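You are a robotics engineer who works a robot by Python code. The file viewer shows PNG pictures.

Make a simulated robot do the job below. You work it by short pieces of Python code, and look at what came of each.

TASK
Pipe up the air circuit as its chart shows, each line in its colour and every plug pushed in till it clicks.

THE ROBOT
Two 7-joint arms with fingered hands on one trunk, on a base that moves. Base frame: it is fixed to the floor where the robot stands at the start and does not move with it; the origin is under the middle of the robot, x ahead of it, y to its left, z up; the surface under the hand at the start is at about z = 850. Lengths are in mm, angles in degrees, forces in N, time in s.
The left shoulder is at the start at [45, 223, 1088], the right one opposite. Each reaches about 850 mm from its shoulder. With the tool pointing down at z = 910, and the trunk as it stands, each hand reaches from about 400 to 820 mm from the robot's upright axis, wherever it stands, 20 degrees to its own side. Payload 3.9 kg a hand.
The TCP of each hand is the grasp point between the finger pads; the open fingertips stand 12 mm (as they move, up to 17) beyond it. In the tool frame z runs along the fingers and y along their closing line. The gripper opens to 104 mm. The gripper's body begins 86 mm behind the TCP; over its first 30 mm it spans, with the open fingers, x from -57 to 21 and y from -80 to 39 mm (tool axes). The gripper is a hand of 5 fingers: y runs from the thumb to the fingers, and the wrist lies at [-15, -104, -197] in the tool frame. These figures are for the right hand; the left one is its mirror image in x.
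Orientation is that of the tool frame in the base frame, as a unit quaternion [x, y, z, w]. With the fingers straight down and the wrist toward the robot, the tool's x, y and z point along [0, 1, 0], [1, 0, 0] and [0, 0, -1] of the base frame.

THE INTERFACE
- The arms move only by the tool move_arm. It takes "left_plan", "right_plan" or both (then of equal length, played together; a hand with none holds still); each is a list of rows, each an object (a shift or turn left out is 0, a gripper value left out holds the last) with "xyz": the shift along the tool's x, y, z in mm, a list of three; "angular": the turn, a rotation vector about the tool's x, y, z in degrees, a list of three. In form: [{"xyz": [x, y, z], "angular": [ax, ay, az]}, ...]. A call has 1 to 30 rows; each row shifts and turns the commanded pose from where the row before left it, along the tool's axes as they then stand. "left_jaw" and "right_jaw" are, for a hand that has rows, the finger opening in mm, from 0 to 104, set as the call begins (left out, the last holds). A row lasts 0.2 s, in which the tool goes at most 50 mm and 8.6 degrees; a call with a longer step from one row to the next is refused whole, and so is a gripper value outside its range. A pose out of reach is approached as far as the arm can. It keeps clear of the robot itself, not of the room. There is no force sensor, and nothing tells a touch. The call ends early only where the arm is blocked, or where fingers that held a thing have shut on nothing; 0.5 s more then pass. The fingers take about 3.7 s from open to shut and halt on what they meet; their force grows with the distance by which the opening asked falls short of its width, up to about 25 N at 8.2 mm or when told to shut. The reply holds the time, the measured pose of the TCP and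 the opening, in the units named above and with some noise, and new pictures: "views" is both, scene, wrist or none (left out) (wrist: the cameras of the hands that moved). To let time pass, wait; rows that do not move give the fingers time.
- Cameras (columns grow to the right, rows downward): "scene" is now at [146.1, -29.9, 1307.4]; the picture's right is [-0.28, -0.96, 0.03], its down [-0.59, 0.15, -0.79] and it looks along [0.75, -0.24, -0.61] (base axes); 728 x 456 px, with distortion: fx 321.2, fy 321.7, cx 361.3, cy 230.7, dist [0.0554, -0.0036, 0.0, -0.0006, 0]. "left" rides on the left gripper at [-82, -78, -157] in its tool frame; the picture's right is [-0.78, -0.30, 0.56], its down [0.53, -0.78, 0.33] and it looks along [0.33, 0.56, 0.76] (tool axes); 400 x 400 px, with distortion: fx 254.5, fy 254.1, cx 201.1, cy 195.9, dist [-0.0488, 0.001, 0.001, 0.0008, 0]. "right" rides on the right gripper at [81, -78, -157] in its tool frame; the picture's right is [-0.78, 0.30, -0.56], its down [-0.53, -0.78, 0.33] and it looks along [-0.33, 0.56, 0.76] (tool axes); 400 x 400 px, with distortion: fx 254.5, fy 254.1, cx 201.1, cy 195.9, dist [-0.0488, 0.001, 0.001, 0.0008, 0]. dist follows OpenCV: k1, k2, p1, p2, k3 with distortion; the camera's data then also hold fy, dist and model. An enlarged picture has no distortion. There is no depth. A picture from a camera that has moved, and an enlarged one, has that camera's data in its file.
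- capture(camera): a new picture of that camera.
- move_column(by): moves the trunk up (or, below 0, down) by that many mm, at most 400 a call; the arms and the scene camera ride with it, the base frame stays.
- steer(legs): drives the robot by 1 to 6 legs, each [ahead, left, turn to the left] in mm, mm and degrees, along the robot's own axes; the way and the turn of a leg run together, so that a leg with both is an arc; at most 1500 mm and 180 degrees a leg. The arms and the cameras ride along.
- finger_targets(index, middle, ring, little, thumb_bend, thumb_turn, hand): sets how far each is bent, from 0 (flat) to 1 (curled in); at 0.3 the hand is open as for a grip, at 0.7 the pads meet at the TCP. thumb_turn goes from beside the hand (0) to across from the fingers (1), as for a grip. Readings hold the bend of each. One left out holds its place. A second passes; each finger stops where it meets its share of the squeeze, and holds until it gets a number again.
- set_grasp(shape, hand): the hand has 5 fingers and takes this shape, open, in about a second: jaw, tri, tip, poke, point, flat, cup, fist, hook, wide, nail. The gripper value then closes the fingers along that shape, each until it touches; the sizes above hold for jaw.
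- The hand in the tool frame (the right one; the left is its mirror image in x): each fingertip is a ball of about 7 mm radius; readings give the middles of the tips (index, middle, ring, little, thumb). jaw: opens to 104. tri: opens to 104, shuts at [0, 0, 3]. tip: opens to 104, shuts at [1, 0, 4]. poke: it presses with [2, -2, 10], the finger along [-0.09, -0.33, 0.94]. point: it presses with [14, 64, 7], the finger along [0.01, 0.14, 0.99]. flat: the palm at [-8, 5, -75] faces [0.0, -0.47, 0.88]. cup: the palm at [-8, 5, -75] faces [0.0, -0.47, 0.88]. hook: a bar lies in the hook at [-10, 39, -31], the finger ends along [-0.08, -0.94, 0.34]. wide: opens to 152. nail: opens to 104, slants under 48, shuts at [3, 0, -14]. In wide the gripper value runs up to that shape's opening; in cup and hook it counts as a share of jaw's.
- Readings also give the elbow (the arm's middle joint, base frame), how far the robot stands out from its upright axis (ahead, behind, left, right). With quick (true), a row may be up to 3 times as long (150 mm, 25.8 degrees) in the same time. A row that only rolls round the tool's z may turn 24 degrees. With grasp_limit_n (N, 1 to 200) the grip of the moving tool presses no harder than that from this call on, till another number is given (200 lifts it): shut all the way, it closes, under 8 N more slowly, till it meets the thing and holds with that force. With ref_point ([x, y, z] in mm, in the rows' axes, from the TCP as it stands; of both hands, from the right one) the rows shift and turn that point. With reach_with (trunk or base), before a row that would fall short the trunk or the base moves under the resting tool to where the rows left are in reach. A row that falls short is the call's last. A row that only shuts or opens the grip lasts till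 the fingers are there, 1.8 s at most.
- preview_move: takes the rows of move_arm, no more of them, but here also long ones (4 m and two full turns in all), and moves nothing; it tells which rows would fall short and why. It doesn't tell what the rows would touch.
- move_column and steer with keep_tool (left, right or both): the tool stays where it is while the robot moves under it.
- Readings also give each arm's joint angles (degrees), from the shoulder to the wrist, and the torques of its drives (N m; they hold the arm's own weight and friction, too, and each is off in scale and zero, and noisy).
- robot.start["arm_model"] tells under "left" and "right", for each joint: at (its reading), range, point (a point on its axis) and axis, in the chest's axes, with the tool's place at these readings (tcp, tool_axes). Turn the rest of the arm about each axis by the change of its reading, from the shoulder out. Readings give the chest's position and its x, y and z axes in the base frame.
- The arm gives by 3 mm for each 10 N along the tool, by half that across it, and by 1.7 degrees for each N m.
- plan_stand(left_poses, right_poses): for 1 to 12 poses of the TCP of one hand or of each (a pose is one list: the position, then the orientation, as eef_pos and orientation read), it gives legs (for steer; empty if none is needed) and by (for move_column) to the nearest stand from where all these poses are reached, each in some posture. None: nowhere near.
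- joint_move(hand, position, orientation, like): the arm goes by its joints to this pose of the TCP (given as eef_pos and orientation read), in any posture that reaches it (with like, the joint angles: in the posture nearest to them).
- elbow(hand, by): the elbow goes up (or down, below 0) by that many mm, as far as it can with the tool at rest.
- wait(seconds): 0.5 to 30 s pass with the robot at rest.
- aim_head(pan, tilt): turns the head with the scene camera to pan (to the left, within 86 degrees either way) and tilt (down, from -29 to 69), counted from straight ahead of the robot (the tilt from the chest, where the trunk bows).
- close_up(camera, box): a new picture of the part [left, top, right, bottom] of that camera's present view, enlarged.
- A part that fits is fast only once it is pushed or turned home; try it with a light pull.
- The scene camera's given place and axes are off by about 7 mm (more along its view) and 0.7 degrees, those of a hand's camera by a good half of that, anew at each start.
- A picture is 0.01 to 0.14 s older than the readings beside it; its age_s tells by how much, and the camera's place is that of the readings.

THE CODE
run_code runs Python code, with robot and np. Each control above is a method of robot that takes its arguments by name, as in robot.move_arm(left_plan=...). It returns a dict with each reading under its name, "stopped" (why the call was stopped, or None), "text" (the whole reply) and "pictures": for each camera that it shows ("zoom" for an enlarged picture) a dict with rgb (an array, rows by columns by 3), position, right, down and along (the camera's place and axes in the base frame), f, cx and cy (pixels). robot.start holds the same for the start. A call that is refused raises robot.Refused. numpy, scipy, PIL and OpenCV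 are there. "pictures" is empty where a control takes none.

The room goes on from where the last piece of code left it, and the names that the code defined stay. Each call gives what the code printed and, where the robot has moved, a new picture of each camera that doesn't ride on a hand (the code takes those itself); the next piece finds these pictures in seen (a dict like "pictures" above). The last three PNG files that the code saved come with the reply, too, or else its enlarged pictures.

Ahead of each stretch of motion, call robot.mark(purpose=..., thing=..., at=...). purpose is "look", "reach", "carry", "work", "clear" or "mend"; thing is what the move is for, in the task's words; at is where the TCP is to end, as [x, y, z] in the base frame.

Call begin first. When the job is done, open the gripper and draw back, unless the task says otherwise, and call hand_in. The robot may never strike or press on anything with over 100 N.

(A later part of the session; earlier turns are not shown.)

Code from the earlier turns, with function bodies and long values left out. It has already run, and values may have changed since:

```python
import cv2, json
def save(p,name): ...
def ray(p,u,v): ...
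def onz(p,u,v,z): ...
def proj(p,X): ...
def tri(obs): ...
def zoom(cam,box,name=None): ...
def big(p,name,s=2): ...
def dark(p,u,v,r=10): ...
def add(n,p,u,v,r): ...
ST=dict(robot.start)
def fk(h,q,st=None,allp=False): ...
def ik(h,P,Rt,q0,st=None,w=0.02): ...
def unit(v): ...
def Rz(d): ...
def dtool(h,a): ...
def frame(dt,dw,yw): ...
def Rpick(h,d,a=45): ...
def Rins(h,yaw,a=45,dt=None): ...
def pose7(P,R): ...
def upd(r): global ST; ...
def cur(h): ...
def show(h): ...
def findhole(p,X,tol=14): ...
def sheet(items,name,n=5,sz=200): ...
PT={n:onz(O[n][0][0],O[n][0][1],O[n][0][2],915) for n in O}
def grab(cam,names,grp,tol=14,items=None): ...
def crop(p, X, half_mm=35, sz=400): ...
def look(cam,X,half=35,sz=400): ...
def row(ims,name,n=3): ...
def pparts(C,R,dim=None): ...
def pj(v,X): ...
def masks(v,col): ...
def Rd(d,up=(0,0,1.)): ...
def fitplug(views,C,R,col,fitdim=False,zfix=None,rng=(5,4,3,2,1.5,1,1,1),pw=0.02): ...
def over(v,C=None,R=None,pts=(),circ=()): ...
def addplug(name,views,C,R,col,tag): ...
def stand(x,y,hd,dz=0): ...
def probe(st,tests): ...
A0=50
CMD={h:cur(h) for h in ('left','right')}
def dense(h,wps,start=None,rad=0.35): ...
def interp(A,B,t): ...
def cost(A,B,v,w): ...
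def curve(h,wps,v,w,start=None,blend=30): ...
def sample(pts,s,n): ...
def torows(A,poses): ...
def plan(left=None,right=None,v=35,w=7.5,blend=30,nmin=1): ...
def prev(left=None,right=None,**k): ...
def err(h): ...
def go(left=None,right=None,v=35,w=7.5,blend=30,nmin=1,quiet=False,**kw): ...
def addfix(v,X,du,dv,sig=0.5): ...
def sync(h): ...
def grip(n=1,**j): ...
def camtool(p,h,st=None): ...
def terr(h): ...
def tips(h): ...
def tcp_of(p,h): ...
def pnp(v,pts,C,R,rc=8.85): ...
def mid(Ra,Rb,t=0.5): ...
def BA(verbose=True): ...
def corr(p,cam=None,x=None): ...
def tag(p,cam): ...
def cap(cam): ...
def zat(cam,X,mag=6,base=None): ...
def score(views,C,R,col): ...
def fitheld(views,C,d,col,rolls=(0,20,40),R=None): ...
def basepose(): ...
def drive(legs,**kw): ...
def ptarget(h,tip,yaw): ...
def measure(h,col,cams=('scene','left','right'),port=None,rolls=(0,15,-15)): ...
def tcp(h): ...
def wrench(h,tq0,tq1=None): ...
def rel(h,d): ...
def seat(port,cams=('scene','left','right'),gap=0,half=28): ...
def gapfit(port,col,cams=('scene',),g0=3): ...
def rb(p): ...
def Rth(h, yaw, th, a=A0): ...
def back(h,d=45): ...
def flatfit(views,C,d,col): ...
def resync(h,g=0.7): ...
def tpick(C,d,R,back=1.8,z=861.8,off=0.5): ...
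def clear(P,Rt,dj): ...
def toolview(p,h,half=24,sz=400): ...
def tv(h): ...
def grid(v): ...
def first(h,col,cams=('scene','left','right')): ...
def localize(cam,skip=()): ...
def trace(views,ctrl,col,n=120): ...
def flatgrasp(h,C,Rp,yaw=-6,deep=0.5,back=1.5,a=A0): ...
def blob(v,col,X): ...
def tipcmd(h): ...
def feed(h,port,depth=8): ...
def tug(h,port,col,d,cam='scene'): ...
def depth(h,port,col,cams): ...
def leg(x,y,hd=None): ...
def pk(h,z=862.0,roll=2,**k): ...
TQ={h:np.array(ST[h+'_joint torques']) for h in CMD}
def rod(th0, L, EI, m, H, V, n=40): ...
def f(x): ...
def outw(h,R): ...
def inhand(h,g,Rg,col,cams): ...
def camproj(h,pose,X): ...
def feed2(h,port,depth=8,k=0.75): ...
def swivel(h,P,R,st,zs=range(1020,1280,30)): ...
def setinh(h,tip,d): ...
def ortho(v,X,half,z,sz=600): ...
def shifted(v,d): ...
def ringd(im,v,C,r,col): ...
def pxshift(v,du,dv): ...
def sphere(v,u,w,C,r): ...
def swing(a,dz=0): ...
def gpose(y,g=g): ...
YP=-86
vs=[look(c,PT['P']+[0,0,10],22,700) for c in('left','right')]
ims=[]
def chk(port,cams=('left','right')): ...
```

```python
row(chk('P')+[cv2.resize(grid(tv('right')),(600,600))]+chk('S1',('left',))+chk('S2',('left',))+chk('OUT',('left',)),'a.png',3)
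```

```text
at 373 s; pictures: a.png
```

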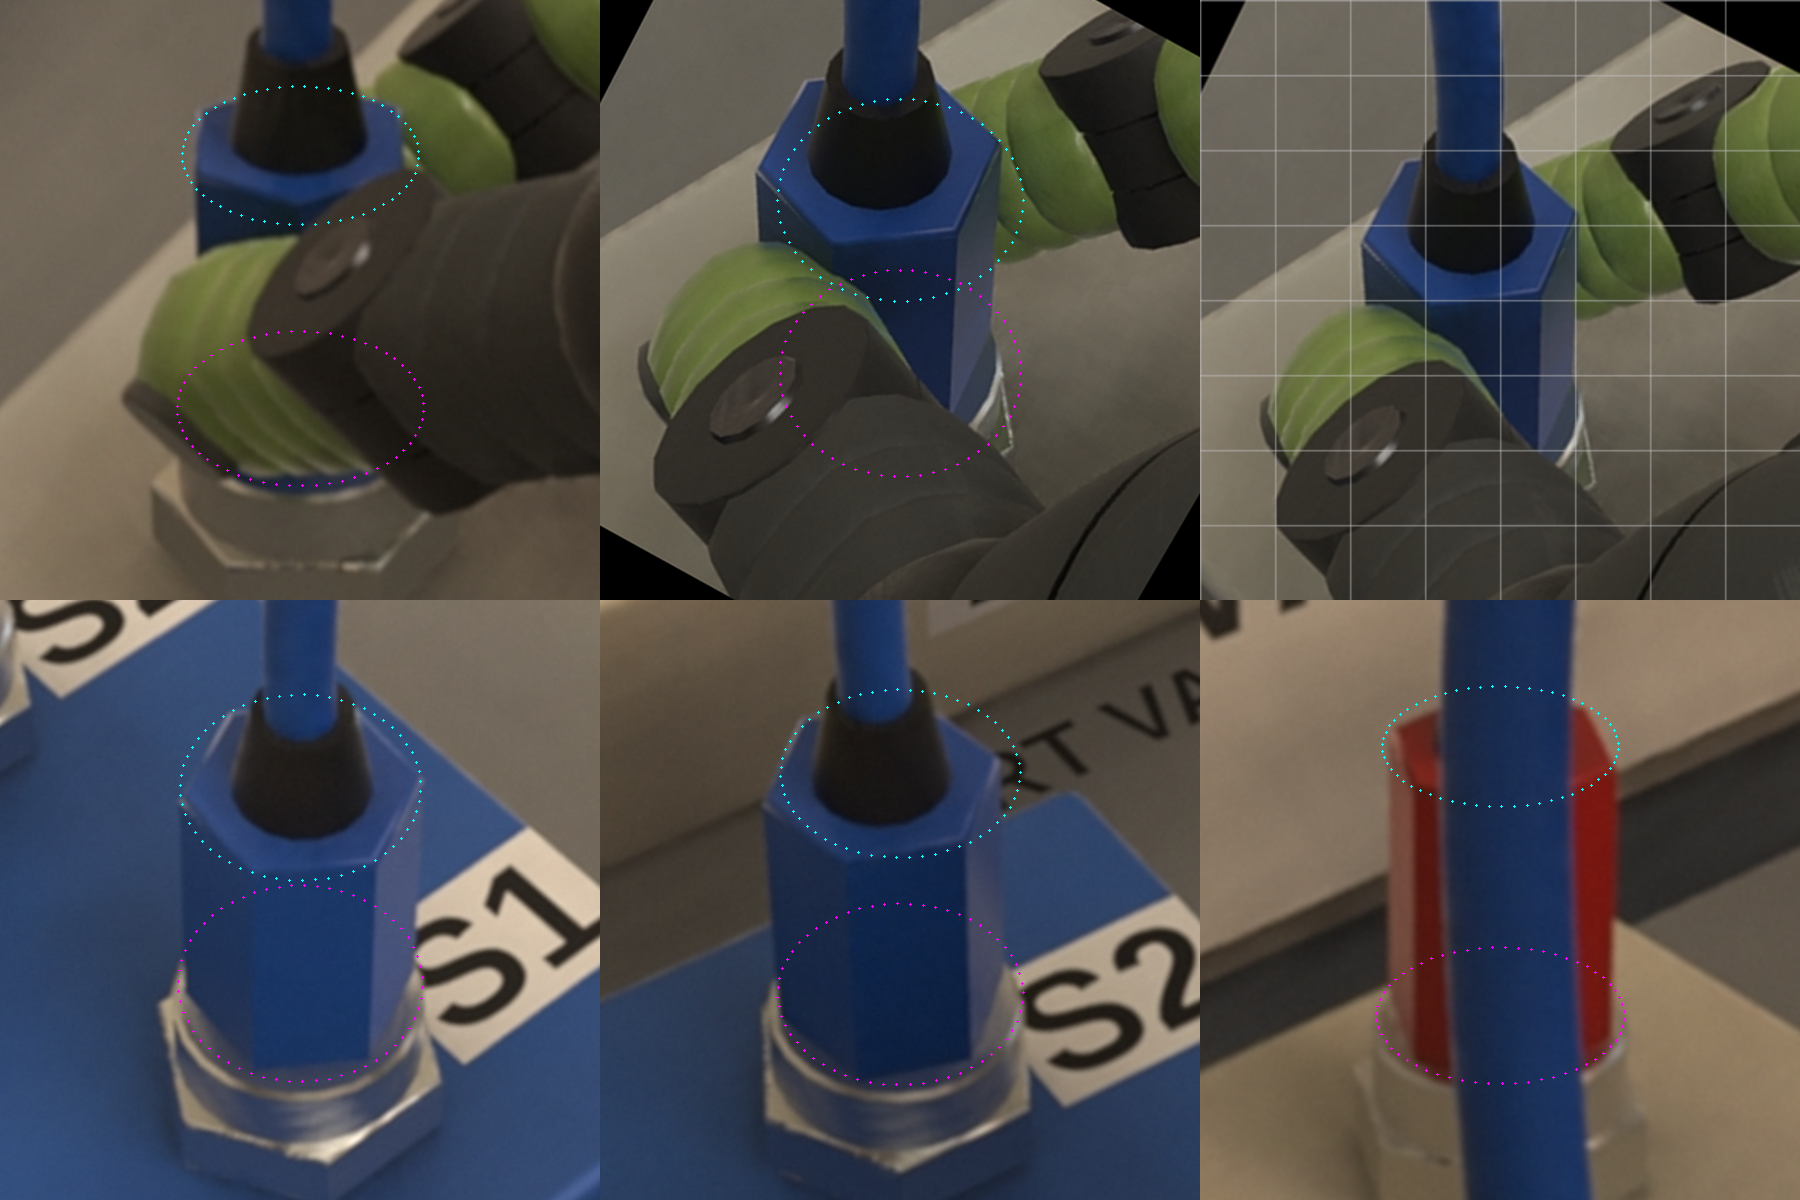

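```python
b=cap('left'); uv=proj(corr(b),PT['P']+[0,0,12]); BOX=[int(uv[0]-33),int(uv[1]-33),int(uv[0]+33),int(uv[1]+33)]
def raw(n=4):
    ps=[robot.close_up(camera='left',box=BOX)['pictures']['zoom'] for i in range(n)]; return np.mean([p['rgb'] for p in ps],0).astype(np.uint8)
ref=dict(robot.close_up(camera='left',box=BOX)['pictures']['zoom']); ref['cam']='left'
for k in('position','right','down','along'): ref[k]=np.array(ref[k],float)
def fixedview():
    q=dict(ref); q['rgb']=raw(); return crop(q,PT['P']+[0,0,12],25,600)
f_push=fixedview(); r_push=chk('P',('right',))[0]
robot.mark(purpose='work',thing='light pull on the plug in P',at=(CMD['right'][0]+[0,0.5,24]).tolist())
go(right=rel('right',[0.0,0.5,24.0]),v=7); print(wrench('right',TQ['right']),terr('right'),ST['right_fingertips'][0],ST['right_fingertips'][4])
f_pull=fixedview()
row([grid(f_push),grid(f_pull),cv2.resize(grid(tv('right')),(600,600)),r_push]+chk('P',('right',)),'a.png',3)
```

```text
right at [658.7, -62.1, 930.2] err [ 0.42 -0.88 -1.8  -0.4  -0.22 -0.14] w 7.2 q [75.7, -12.0, -104.0, 54.4, -152.9, 92.4, -5.2]
[-0.46  1.03 -4.25] [ 0.78 -2.19  0.18 -0.27 -0.21 -0.12] [0.3, 10.7, 4.7] [2.6, -12.3, 2.4]
at 375 s; pictures: scene, a.png
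```

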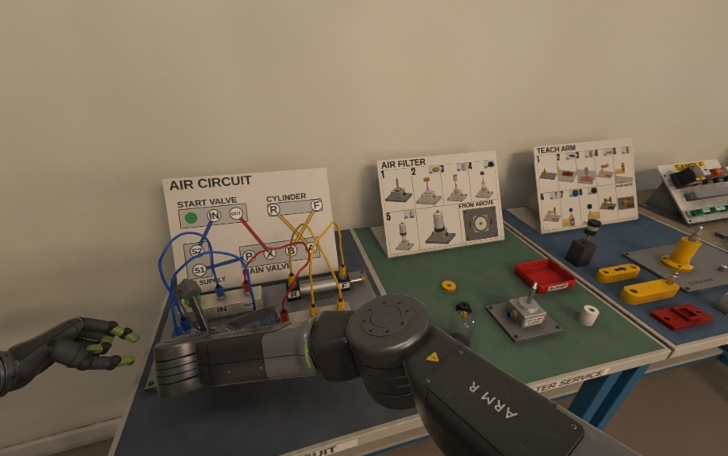

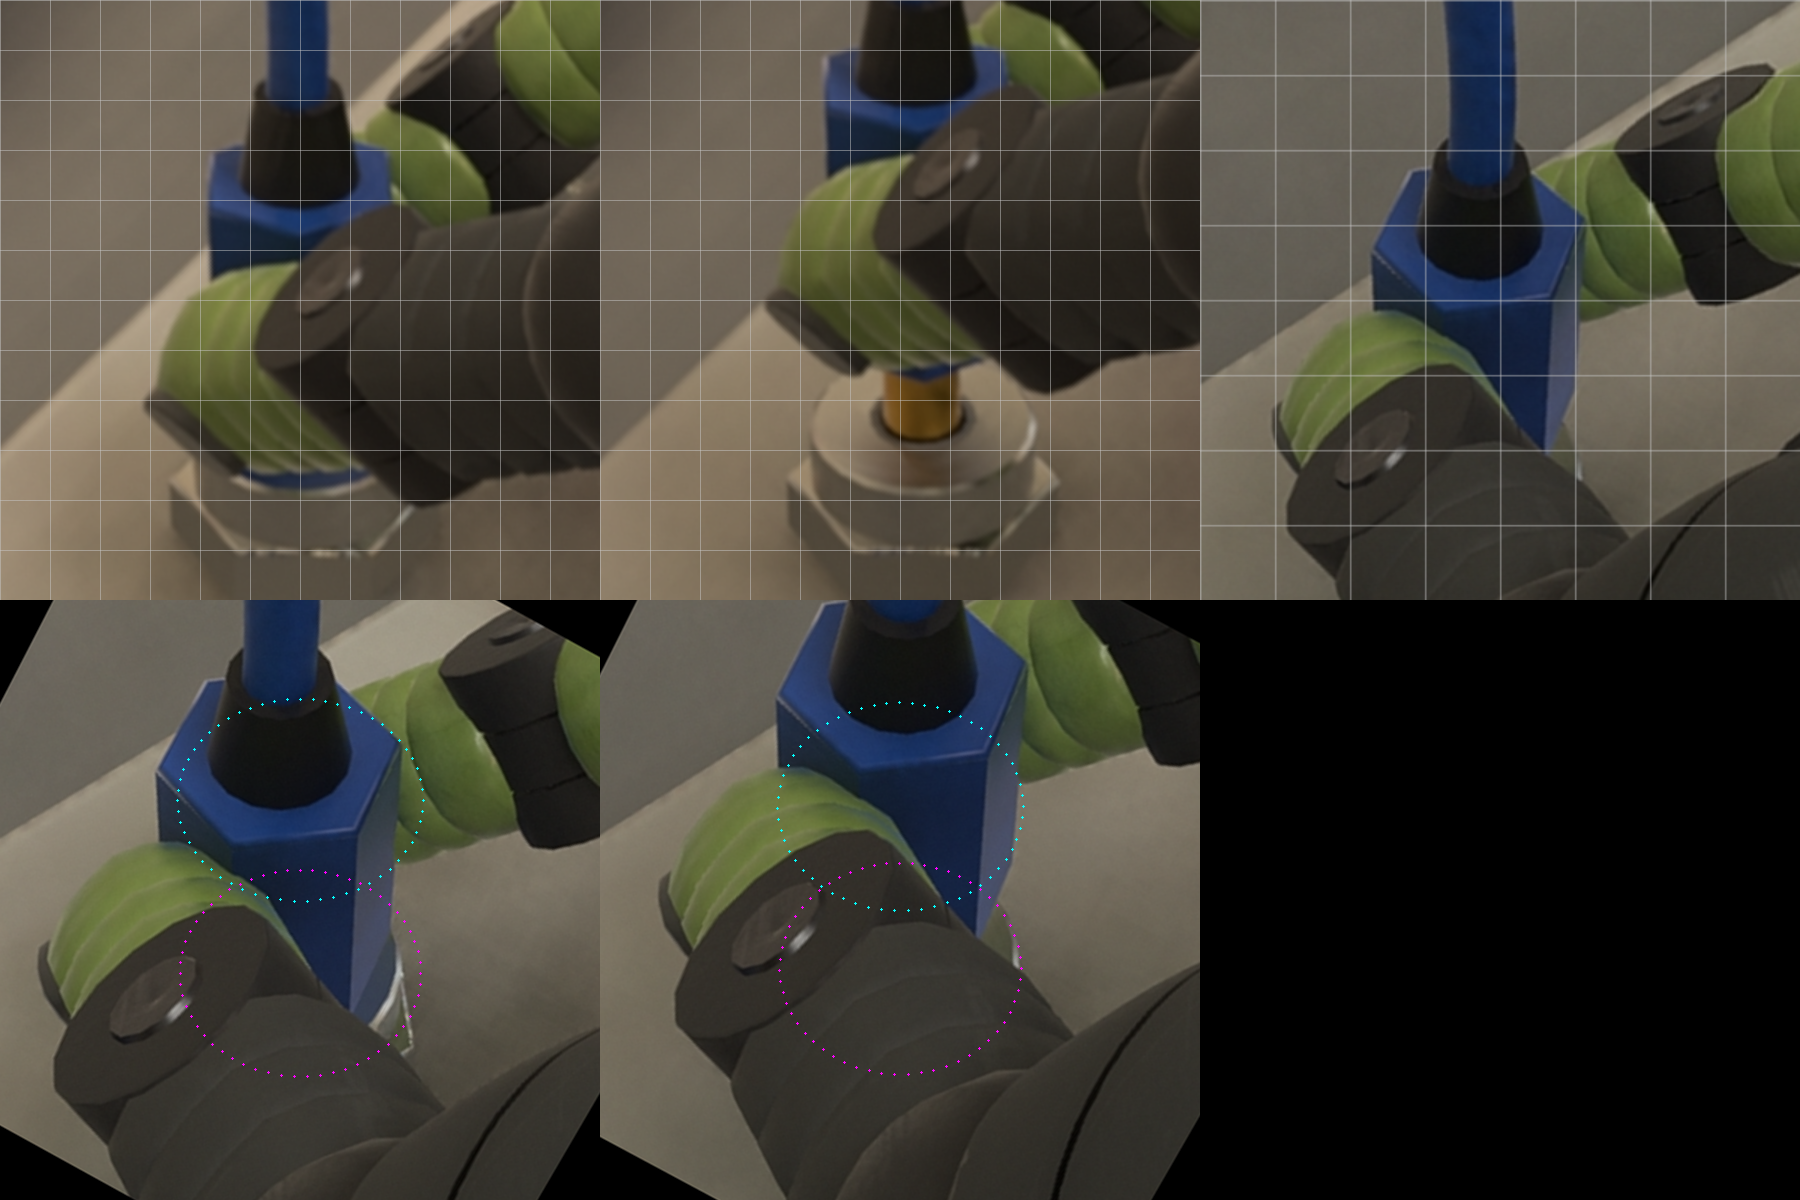

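```python
robot.mark(purpose='work',thing='lift the blue plug clear of P to press it home anew',at=(CMD['right'][0]+[0,0,10]).tolist())
go(right=rel('right',[0,0,10]),v=5); print(wrench('right',TQ['right']),terr('right'),ST['right_fingertips'][0],ST['right_fingertips'][4])
q=dict(ref); q['rgb']=raw(); fL=crop(q,PT['P']+[0,0,22],32,768); fR=look('right',PT['P']+[0,0,22],32,768)
row([grid(fL),grid(fR)],'a.png',2)
row([grid(tv('right')),look('scene',PT['P']+[0,0,22],40)],'b.png',2)
```

```text
right at [657.4, -61.9, 941.8] err [-0.88 -0.68 -0.2  -0.2  -0.06 -0.05] w 6.9 q [76.9, -11.4, -103.4, 56.2, -152.1, 93.5, -5.6]
[-1.79  0.32  1.54] [ 0.92 -2.13  0.56 -0.31  0.08 -0.08] [0.3, 10.7, 4.7] [3.1, -12.6, 2.7]
at 377 s; pictures: scene, a.png, b.png
```

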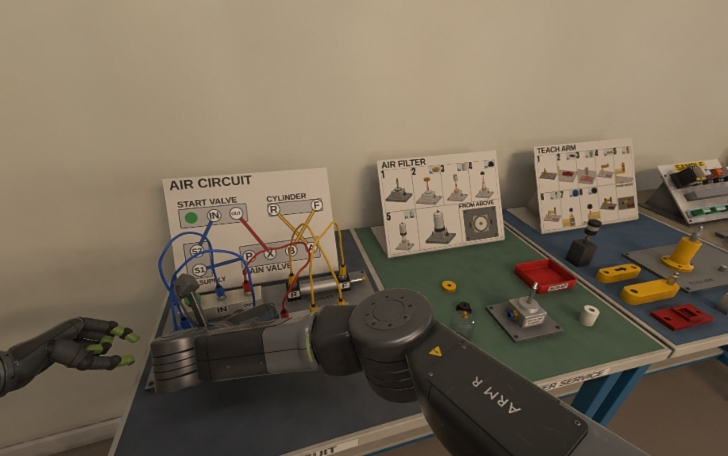

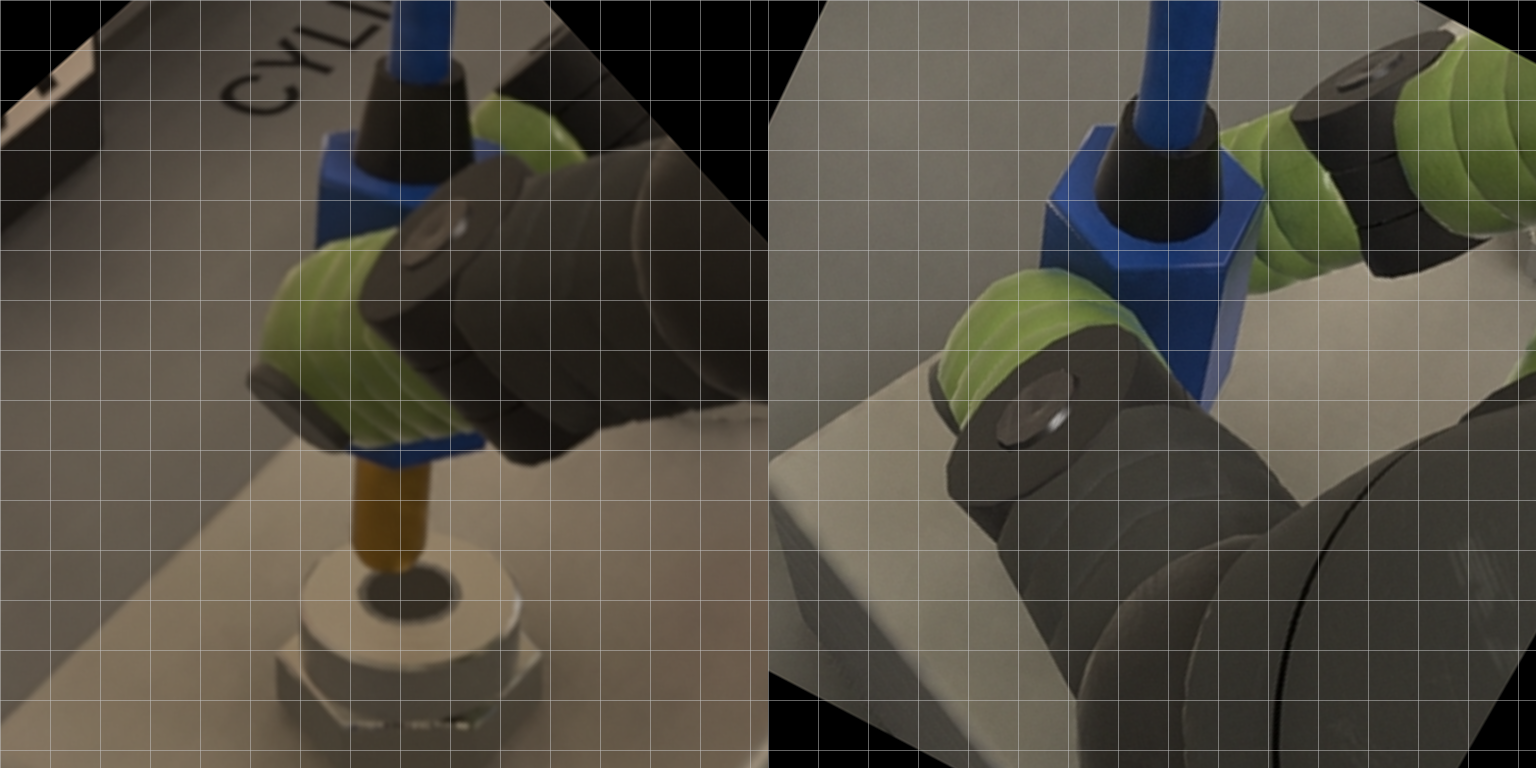

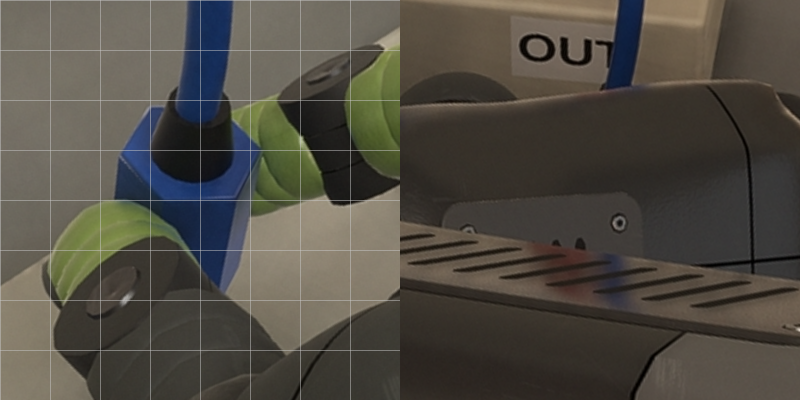

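```python
setinh('right',PT['P']+[0.4,3.2,6.0],[0.012,0.098,-1])
p1=ptarget('right',PT['P']+[0,0,13],YP); p2=ptarget('right',PT['P']+[0,0,3.5],YP)
r=prev(right=[p1,p2,(p2[0]-[0,0,30],p2[1])],v=5,w=3); assert 'every row' in r['text']
go(right=[p1,p2],v=5,w=3,blend=1); print(terr('right'))
def fv(z=20,half=32,sz=768):
    q=dict(ref); q['rgb']=raw(); return crop(q,PT['P']+[0,0,z],half,sz),look('right',PT['P']+[0,0,z],half,sz)
row([grid(v) for v in fv(22)],'a.png',2)
```

```text
right in hand [-0.06 -0.7   5.01] [-0.75 -0.1   0.65]
11 every row is in reach
right fingertips at the last pose, as now bent (base frame): [[663.0, -73.0, 908.0], [607.0, -61.0, 941.0], [591.0, -61.0, 933.0], [580.0, -61.0, 927.0], [661.0, -50.0, 910.0]]
right at [658.7, -62.7, 938.9] err [ 0.48 -1.04 -0.84  0.14 -0.15  0.11] w 6.5 q [76.6, -14.3, -105.9, 52.0, -152.4, 94.6, -8.7]
[-0.85 -0.89  1.67  0.06 -0.03  0.1 ]
at 379 s; pictures: scene, a.png
```

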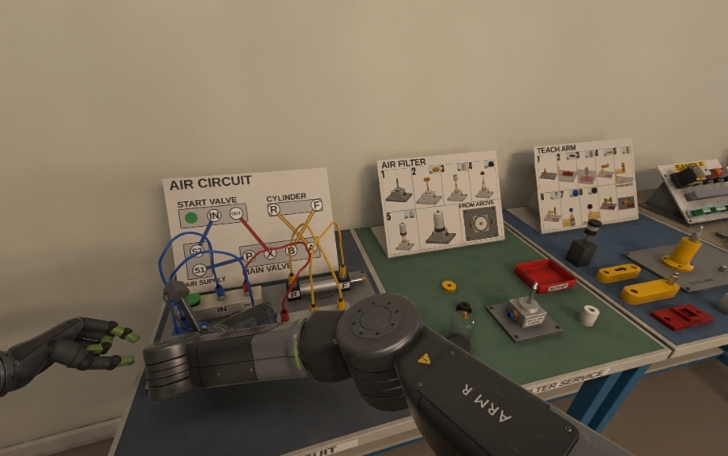

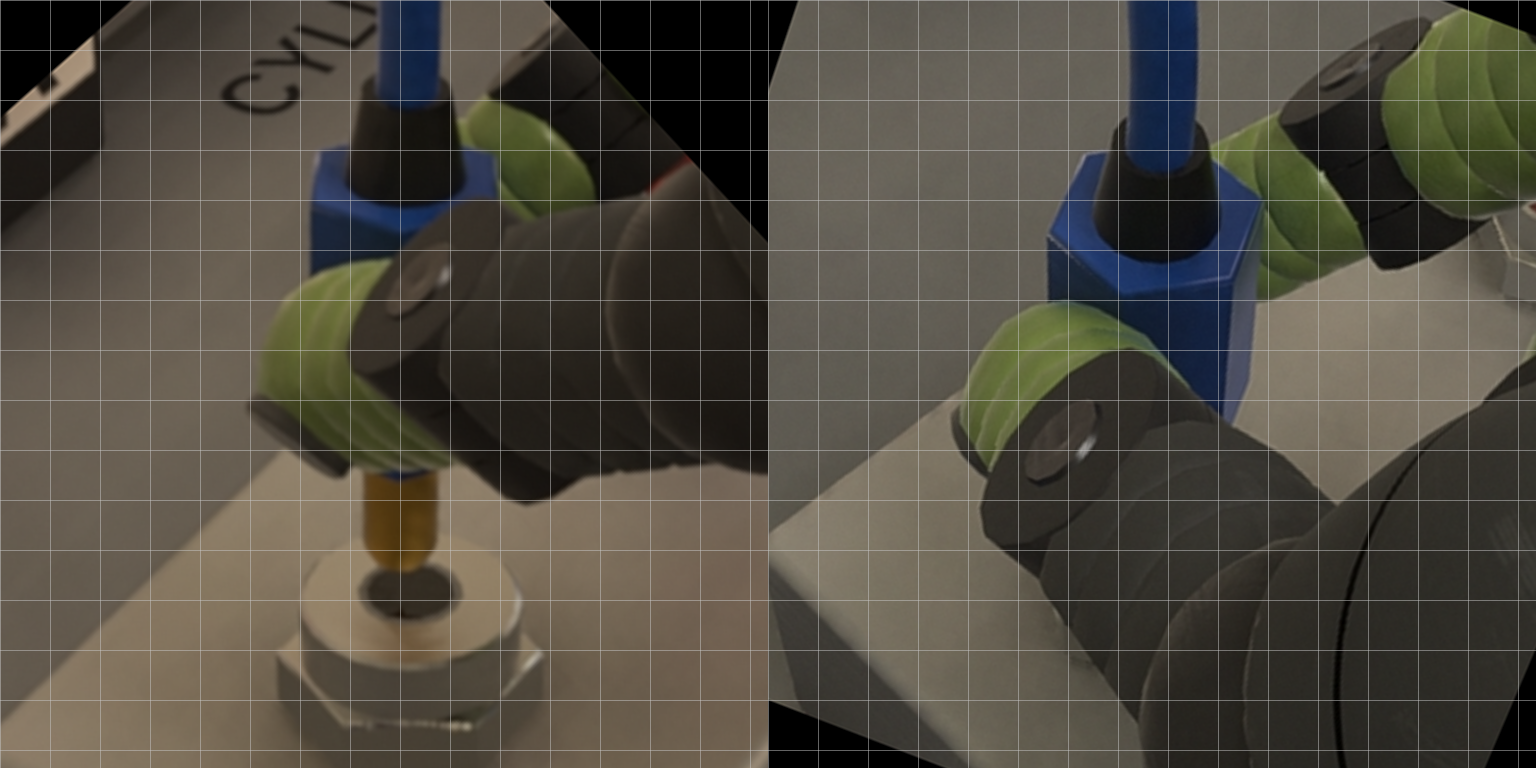

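```python
setinh('right',PT['P']+[0.8,0.1,3.6],[0.008,0.004,-1]); feed2('right','P',depth=8)
row([grid(v) for v in fv(16,28,672)]+[cv2.resize(grid(tv('right')),(672,672))],'a.png',3); print(ST['right_fingertips'][0],ST['right_fingertips'][4])
```

```text
right in hand [ 0.4  -0.65  5.4 ] [-0.74 -0.1   0.66]
right at [657.7, -62.0, 928.7] err [ 0.11 -0.33  0.53 -0.21 -0.1   0.11] w 7.3 q [75.5, -15.1, -106.6, 50.0, -152.7, 93.5, -8.9]
force [-0.22  0.11 -5.64] [ 0.44 -0.86  2.62 -0.26 -0.06  0.23]
[0.3, 10.7, 4.7] [3.5, -12.7, 1.5]
at 380 s; pictures: scene
```

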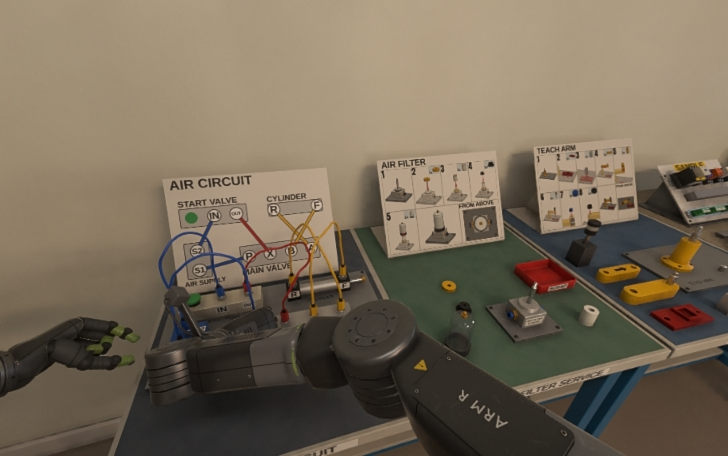

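```python
import os; print(os.getcwd(), os.path.getsize('a.png'), len(os.listdir('.')))
row([grid(v) for v in fv(16,28,560)]+[cv2.resize(grid(tv('right')),(560,560))],'b.png',3)
```

```text
/workdir/runs/start0 962327 10
at 380 s; pictures: b.png
```

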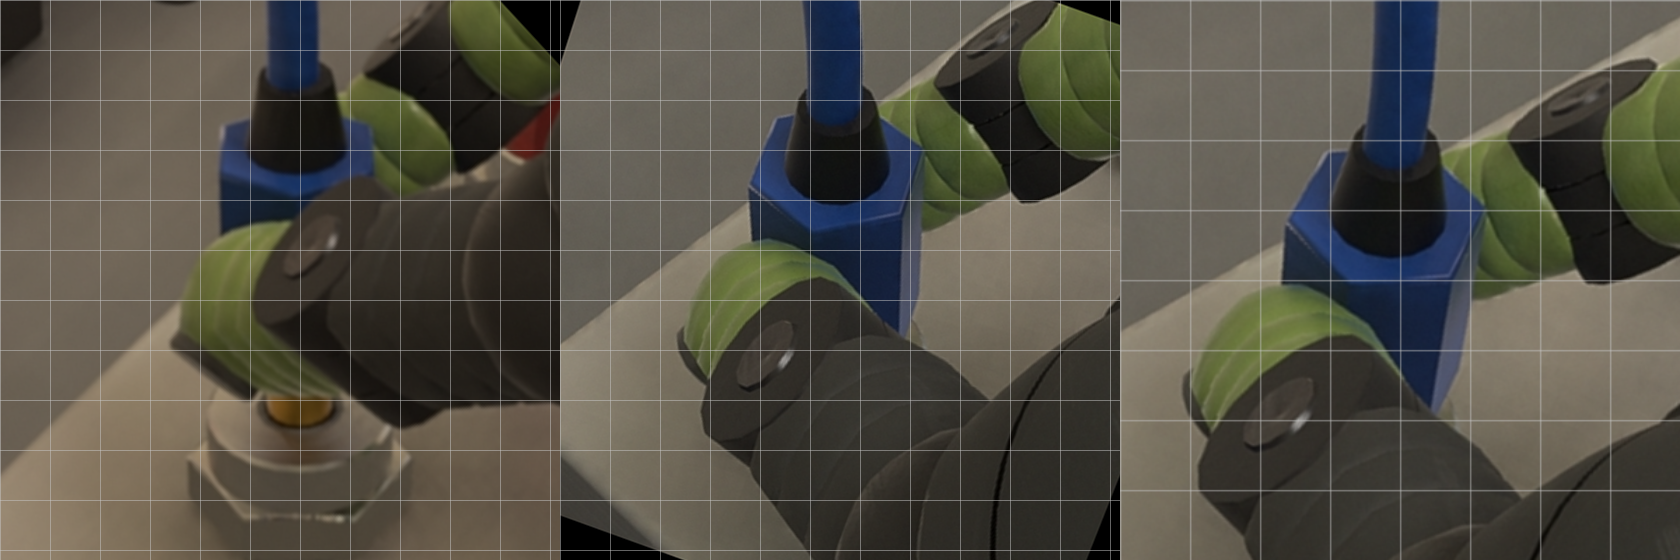

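```python
go(right=rel('right',[-1.0,0.3,-15.5]),v=3)
print(wrench('right',TQ['right']),terr('right'),ST['right_fingertips'][0],ST['right_fingertips'][4])
f_push2=fixedview()
row([grid(f_push),grid(f_push2),cv2.resize(grid(tv('right')),(600,600)),r_push]+chk('P',('right',)),'a.png',3)
```

```text
right at [656.8, -61.6, 920.9] err [ 0.21 -0.23  8.23 -0.4  -0.63  0.04] w 7.3 q [72.7, -15.3, -104.0, 48.4, -157.3, 93.4, -9.9]
[ -4.     0.67 -20.06] [-0.52 -1.04  9.54 -0.4  -0.53  0.08] [0.3, 10.7, 4.7] [3.7, -12.1, 2.5]
at 381 s; pictures: scene, a.png
```

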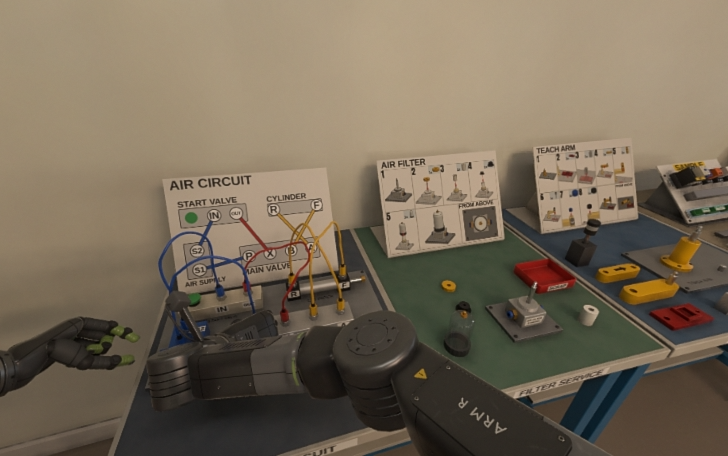

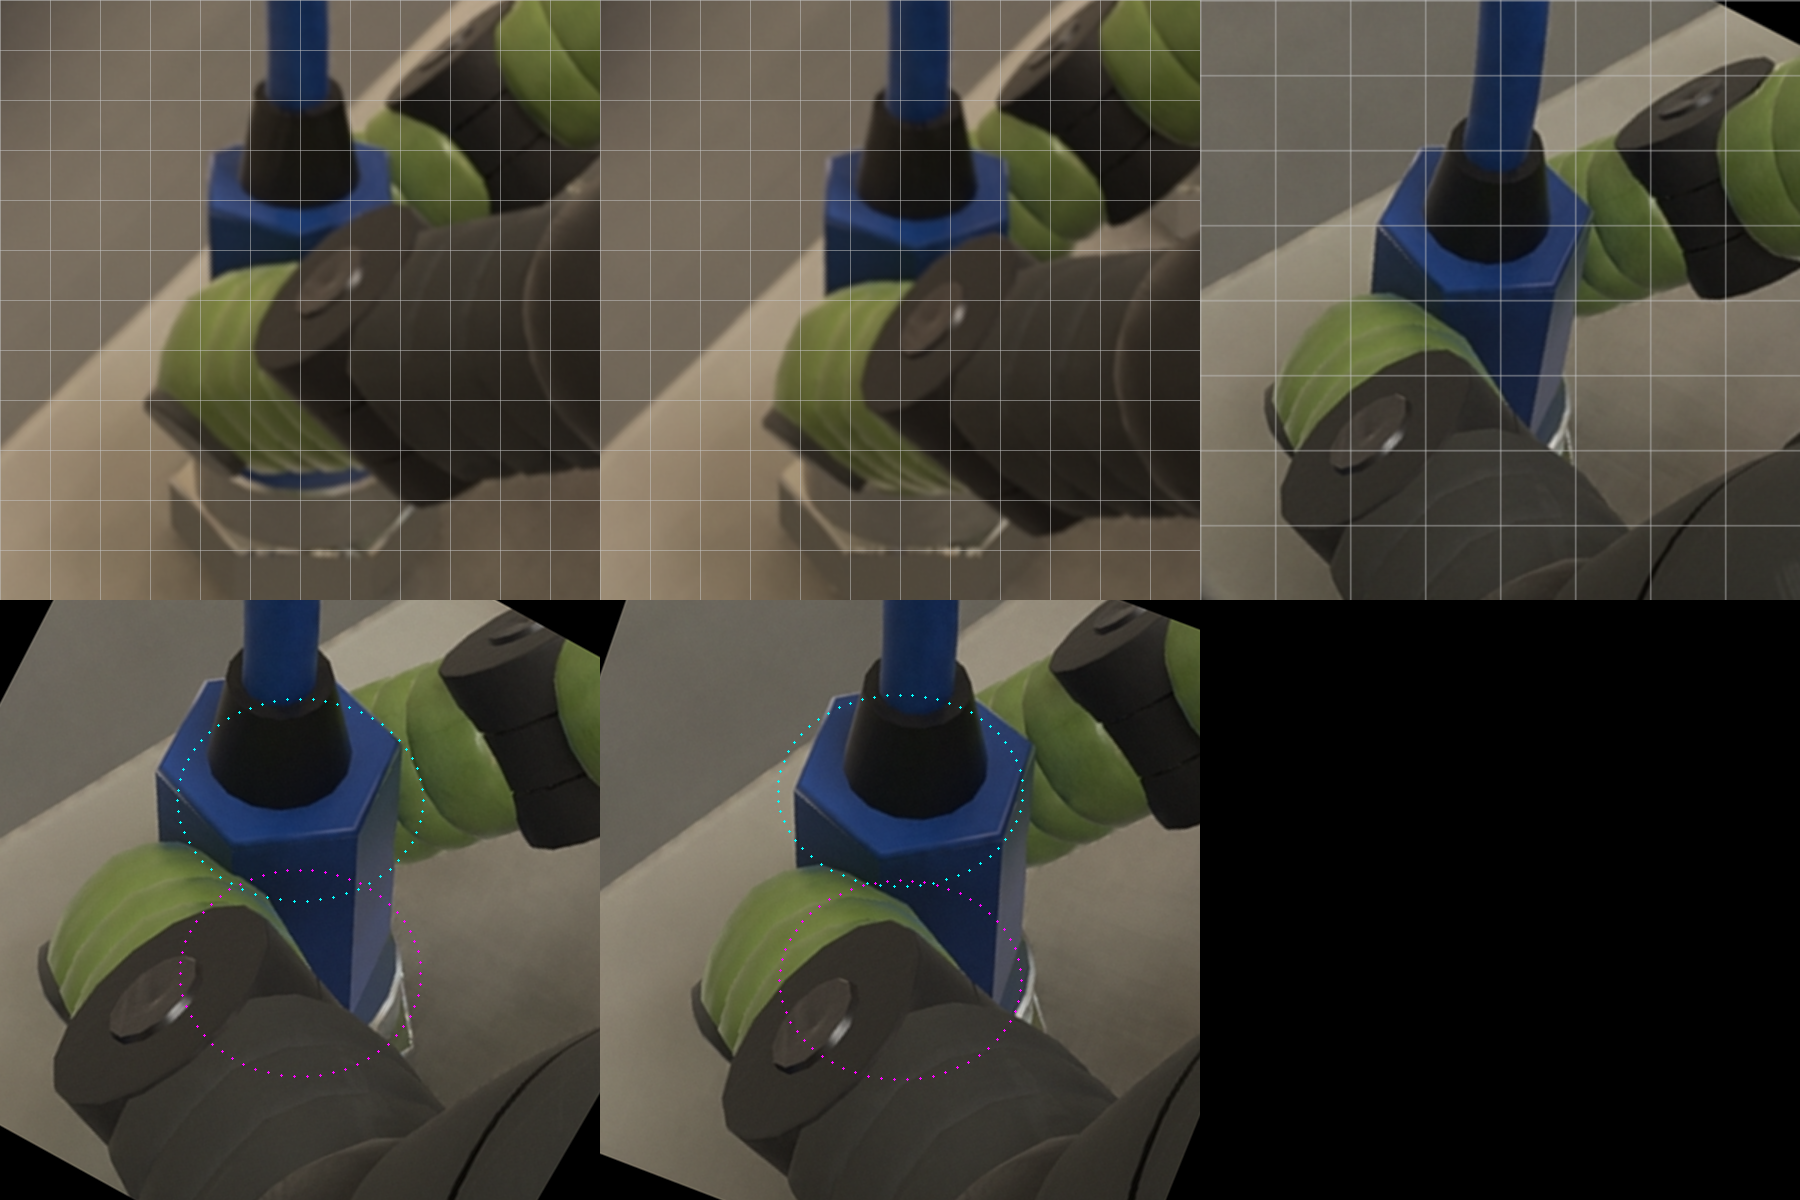

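```python
robot.mark(purpose='work',thing='light pull on the plug in P',at=(CMD['right'][0]+[0.3,0,14.5]).tolist())
go(right=rel('right',[0.3,0,14.5]),v=5); print(wrench('right',TQ['right']),terr('right'),ST['right_fingertips'][0],ST['right_fingertips'][4])
f_pull2=fixedview()
row([grid(f_push2),grid(f_pull2),cv2.resize(grid(tv('right')),(600,600))]+chk('P',('right',)),'a.png',2)
```

```text
right at [657.7, -61.4, 924.0] err [ 0.81 -0.03 -3.17 -0.12  0.37  0.13] w 7.2 q [73.6, -14.6, -103.5, 50.1, -156.1, 94.3, -10.4]
[-0.41 -0.31 10.76] [ 1.23 -1.56 -2.48 -0.07  0.52  0.22] [0.3, 10.7, 4.7] [1.4, -11.6, 2.0]
at 383 s; pictures: scene, a.png
```

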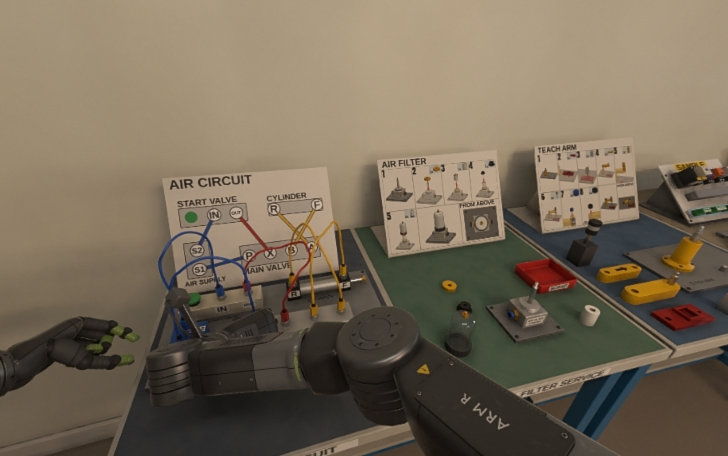

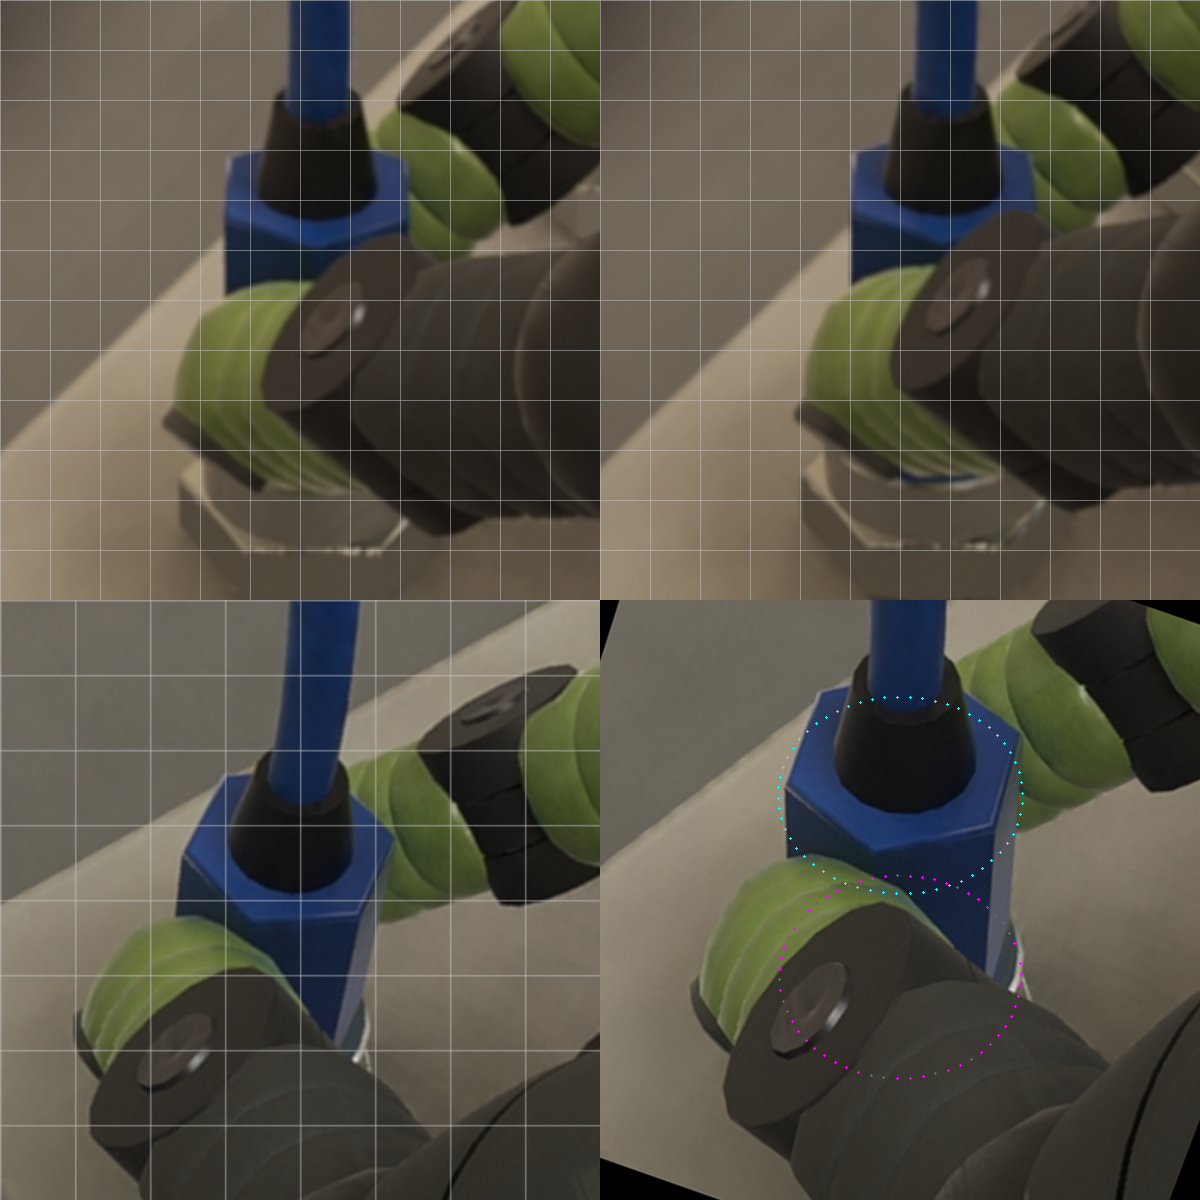

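```python
W={'right':[back('right',65),(np.array([545,-170,1040.]),Rins('right',-45,A0)),(np.array([520,-310,1060.]),Rins('right',-15,A0))]}
r=prev(**W); assert 'every row' in r['text']
robot.mark(purpose='clear',thing='plug in P',at=[520,-310,1060])
grip(right=31)
go(**W,v=24,w=6.5,blend=20)
names=['S1','S2','IN','OUT','P','X','B','A','R','F']
def chk2(port,c,sz=360):
    v=look(c,PT[port]+[0,0,10],22,sz)
    if v is None: return np.zeros((sz,sz,3),np.uint8)
    im=v['rgb'].copy(); ringd(im,v,PT[port],9.2,(255,0,255)); ringd(im,v,PT[port]+[0,0,23.8],8.5,(0,255,255)); cv2.putText(im,port,(8,26),0,0.8,(255,255,255),2); return im
row([chk2(n,'scene') for n in names],'a.png',5); row([chk2(n,'left') for n in names],'b.png',5); row([chk2(n,'right') for n in names],'c.png',5)
```

```text
13 every row is in reach
right fingertips at the last pose, as now bent (base frame): [[532.0, -309.0, 1057.0], [505.0, -359.0, 1091.0], [499.0, -374.0, 1083.0], [495.0, -385.0, 1077.0], [510.0, -305.0, 1060.0]]
right w 31.6 tips [[-0.3, 22.8, 4.4], [0.8, -23.2, 3.3]] err [-0.09 -0.43  0.53 -0.22  0.26  0.09]
right at [519.3, -310.6, 1059.9] err [-0.7  -0.6  -0.1  -0.08  0.05  0.32] w 31.6 q [123.7, 64.1, -141.0, 111.1, -100.7, 7.3, -98.8]
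at 388 s; pictures: scene, a.png, b.png, c.png
```

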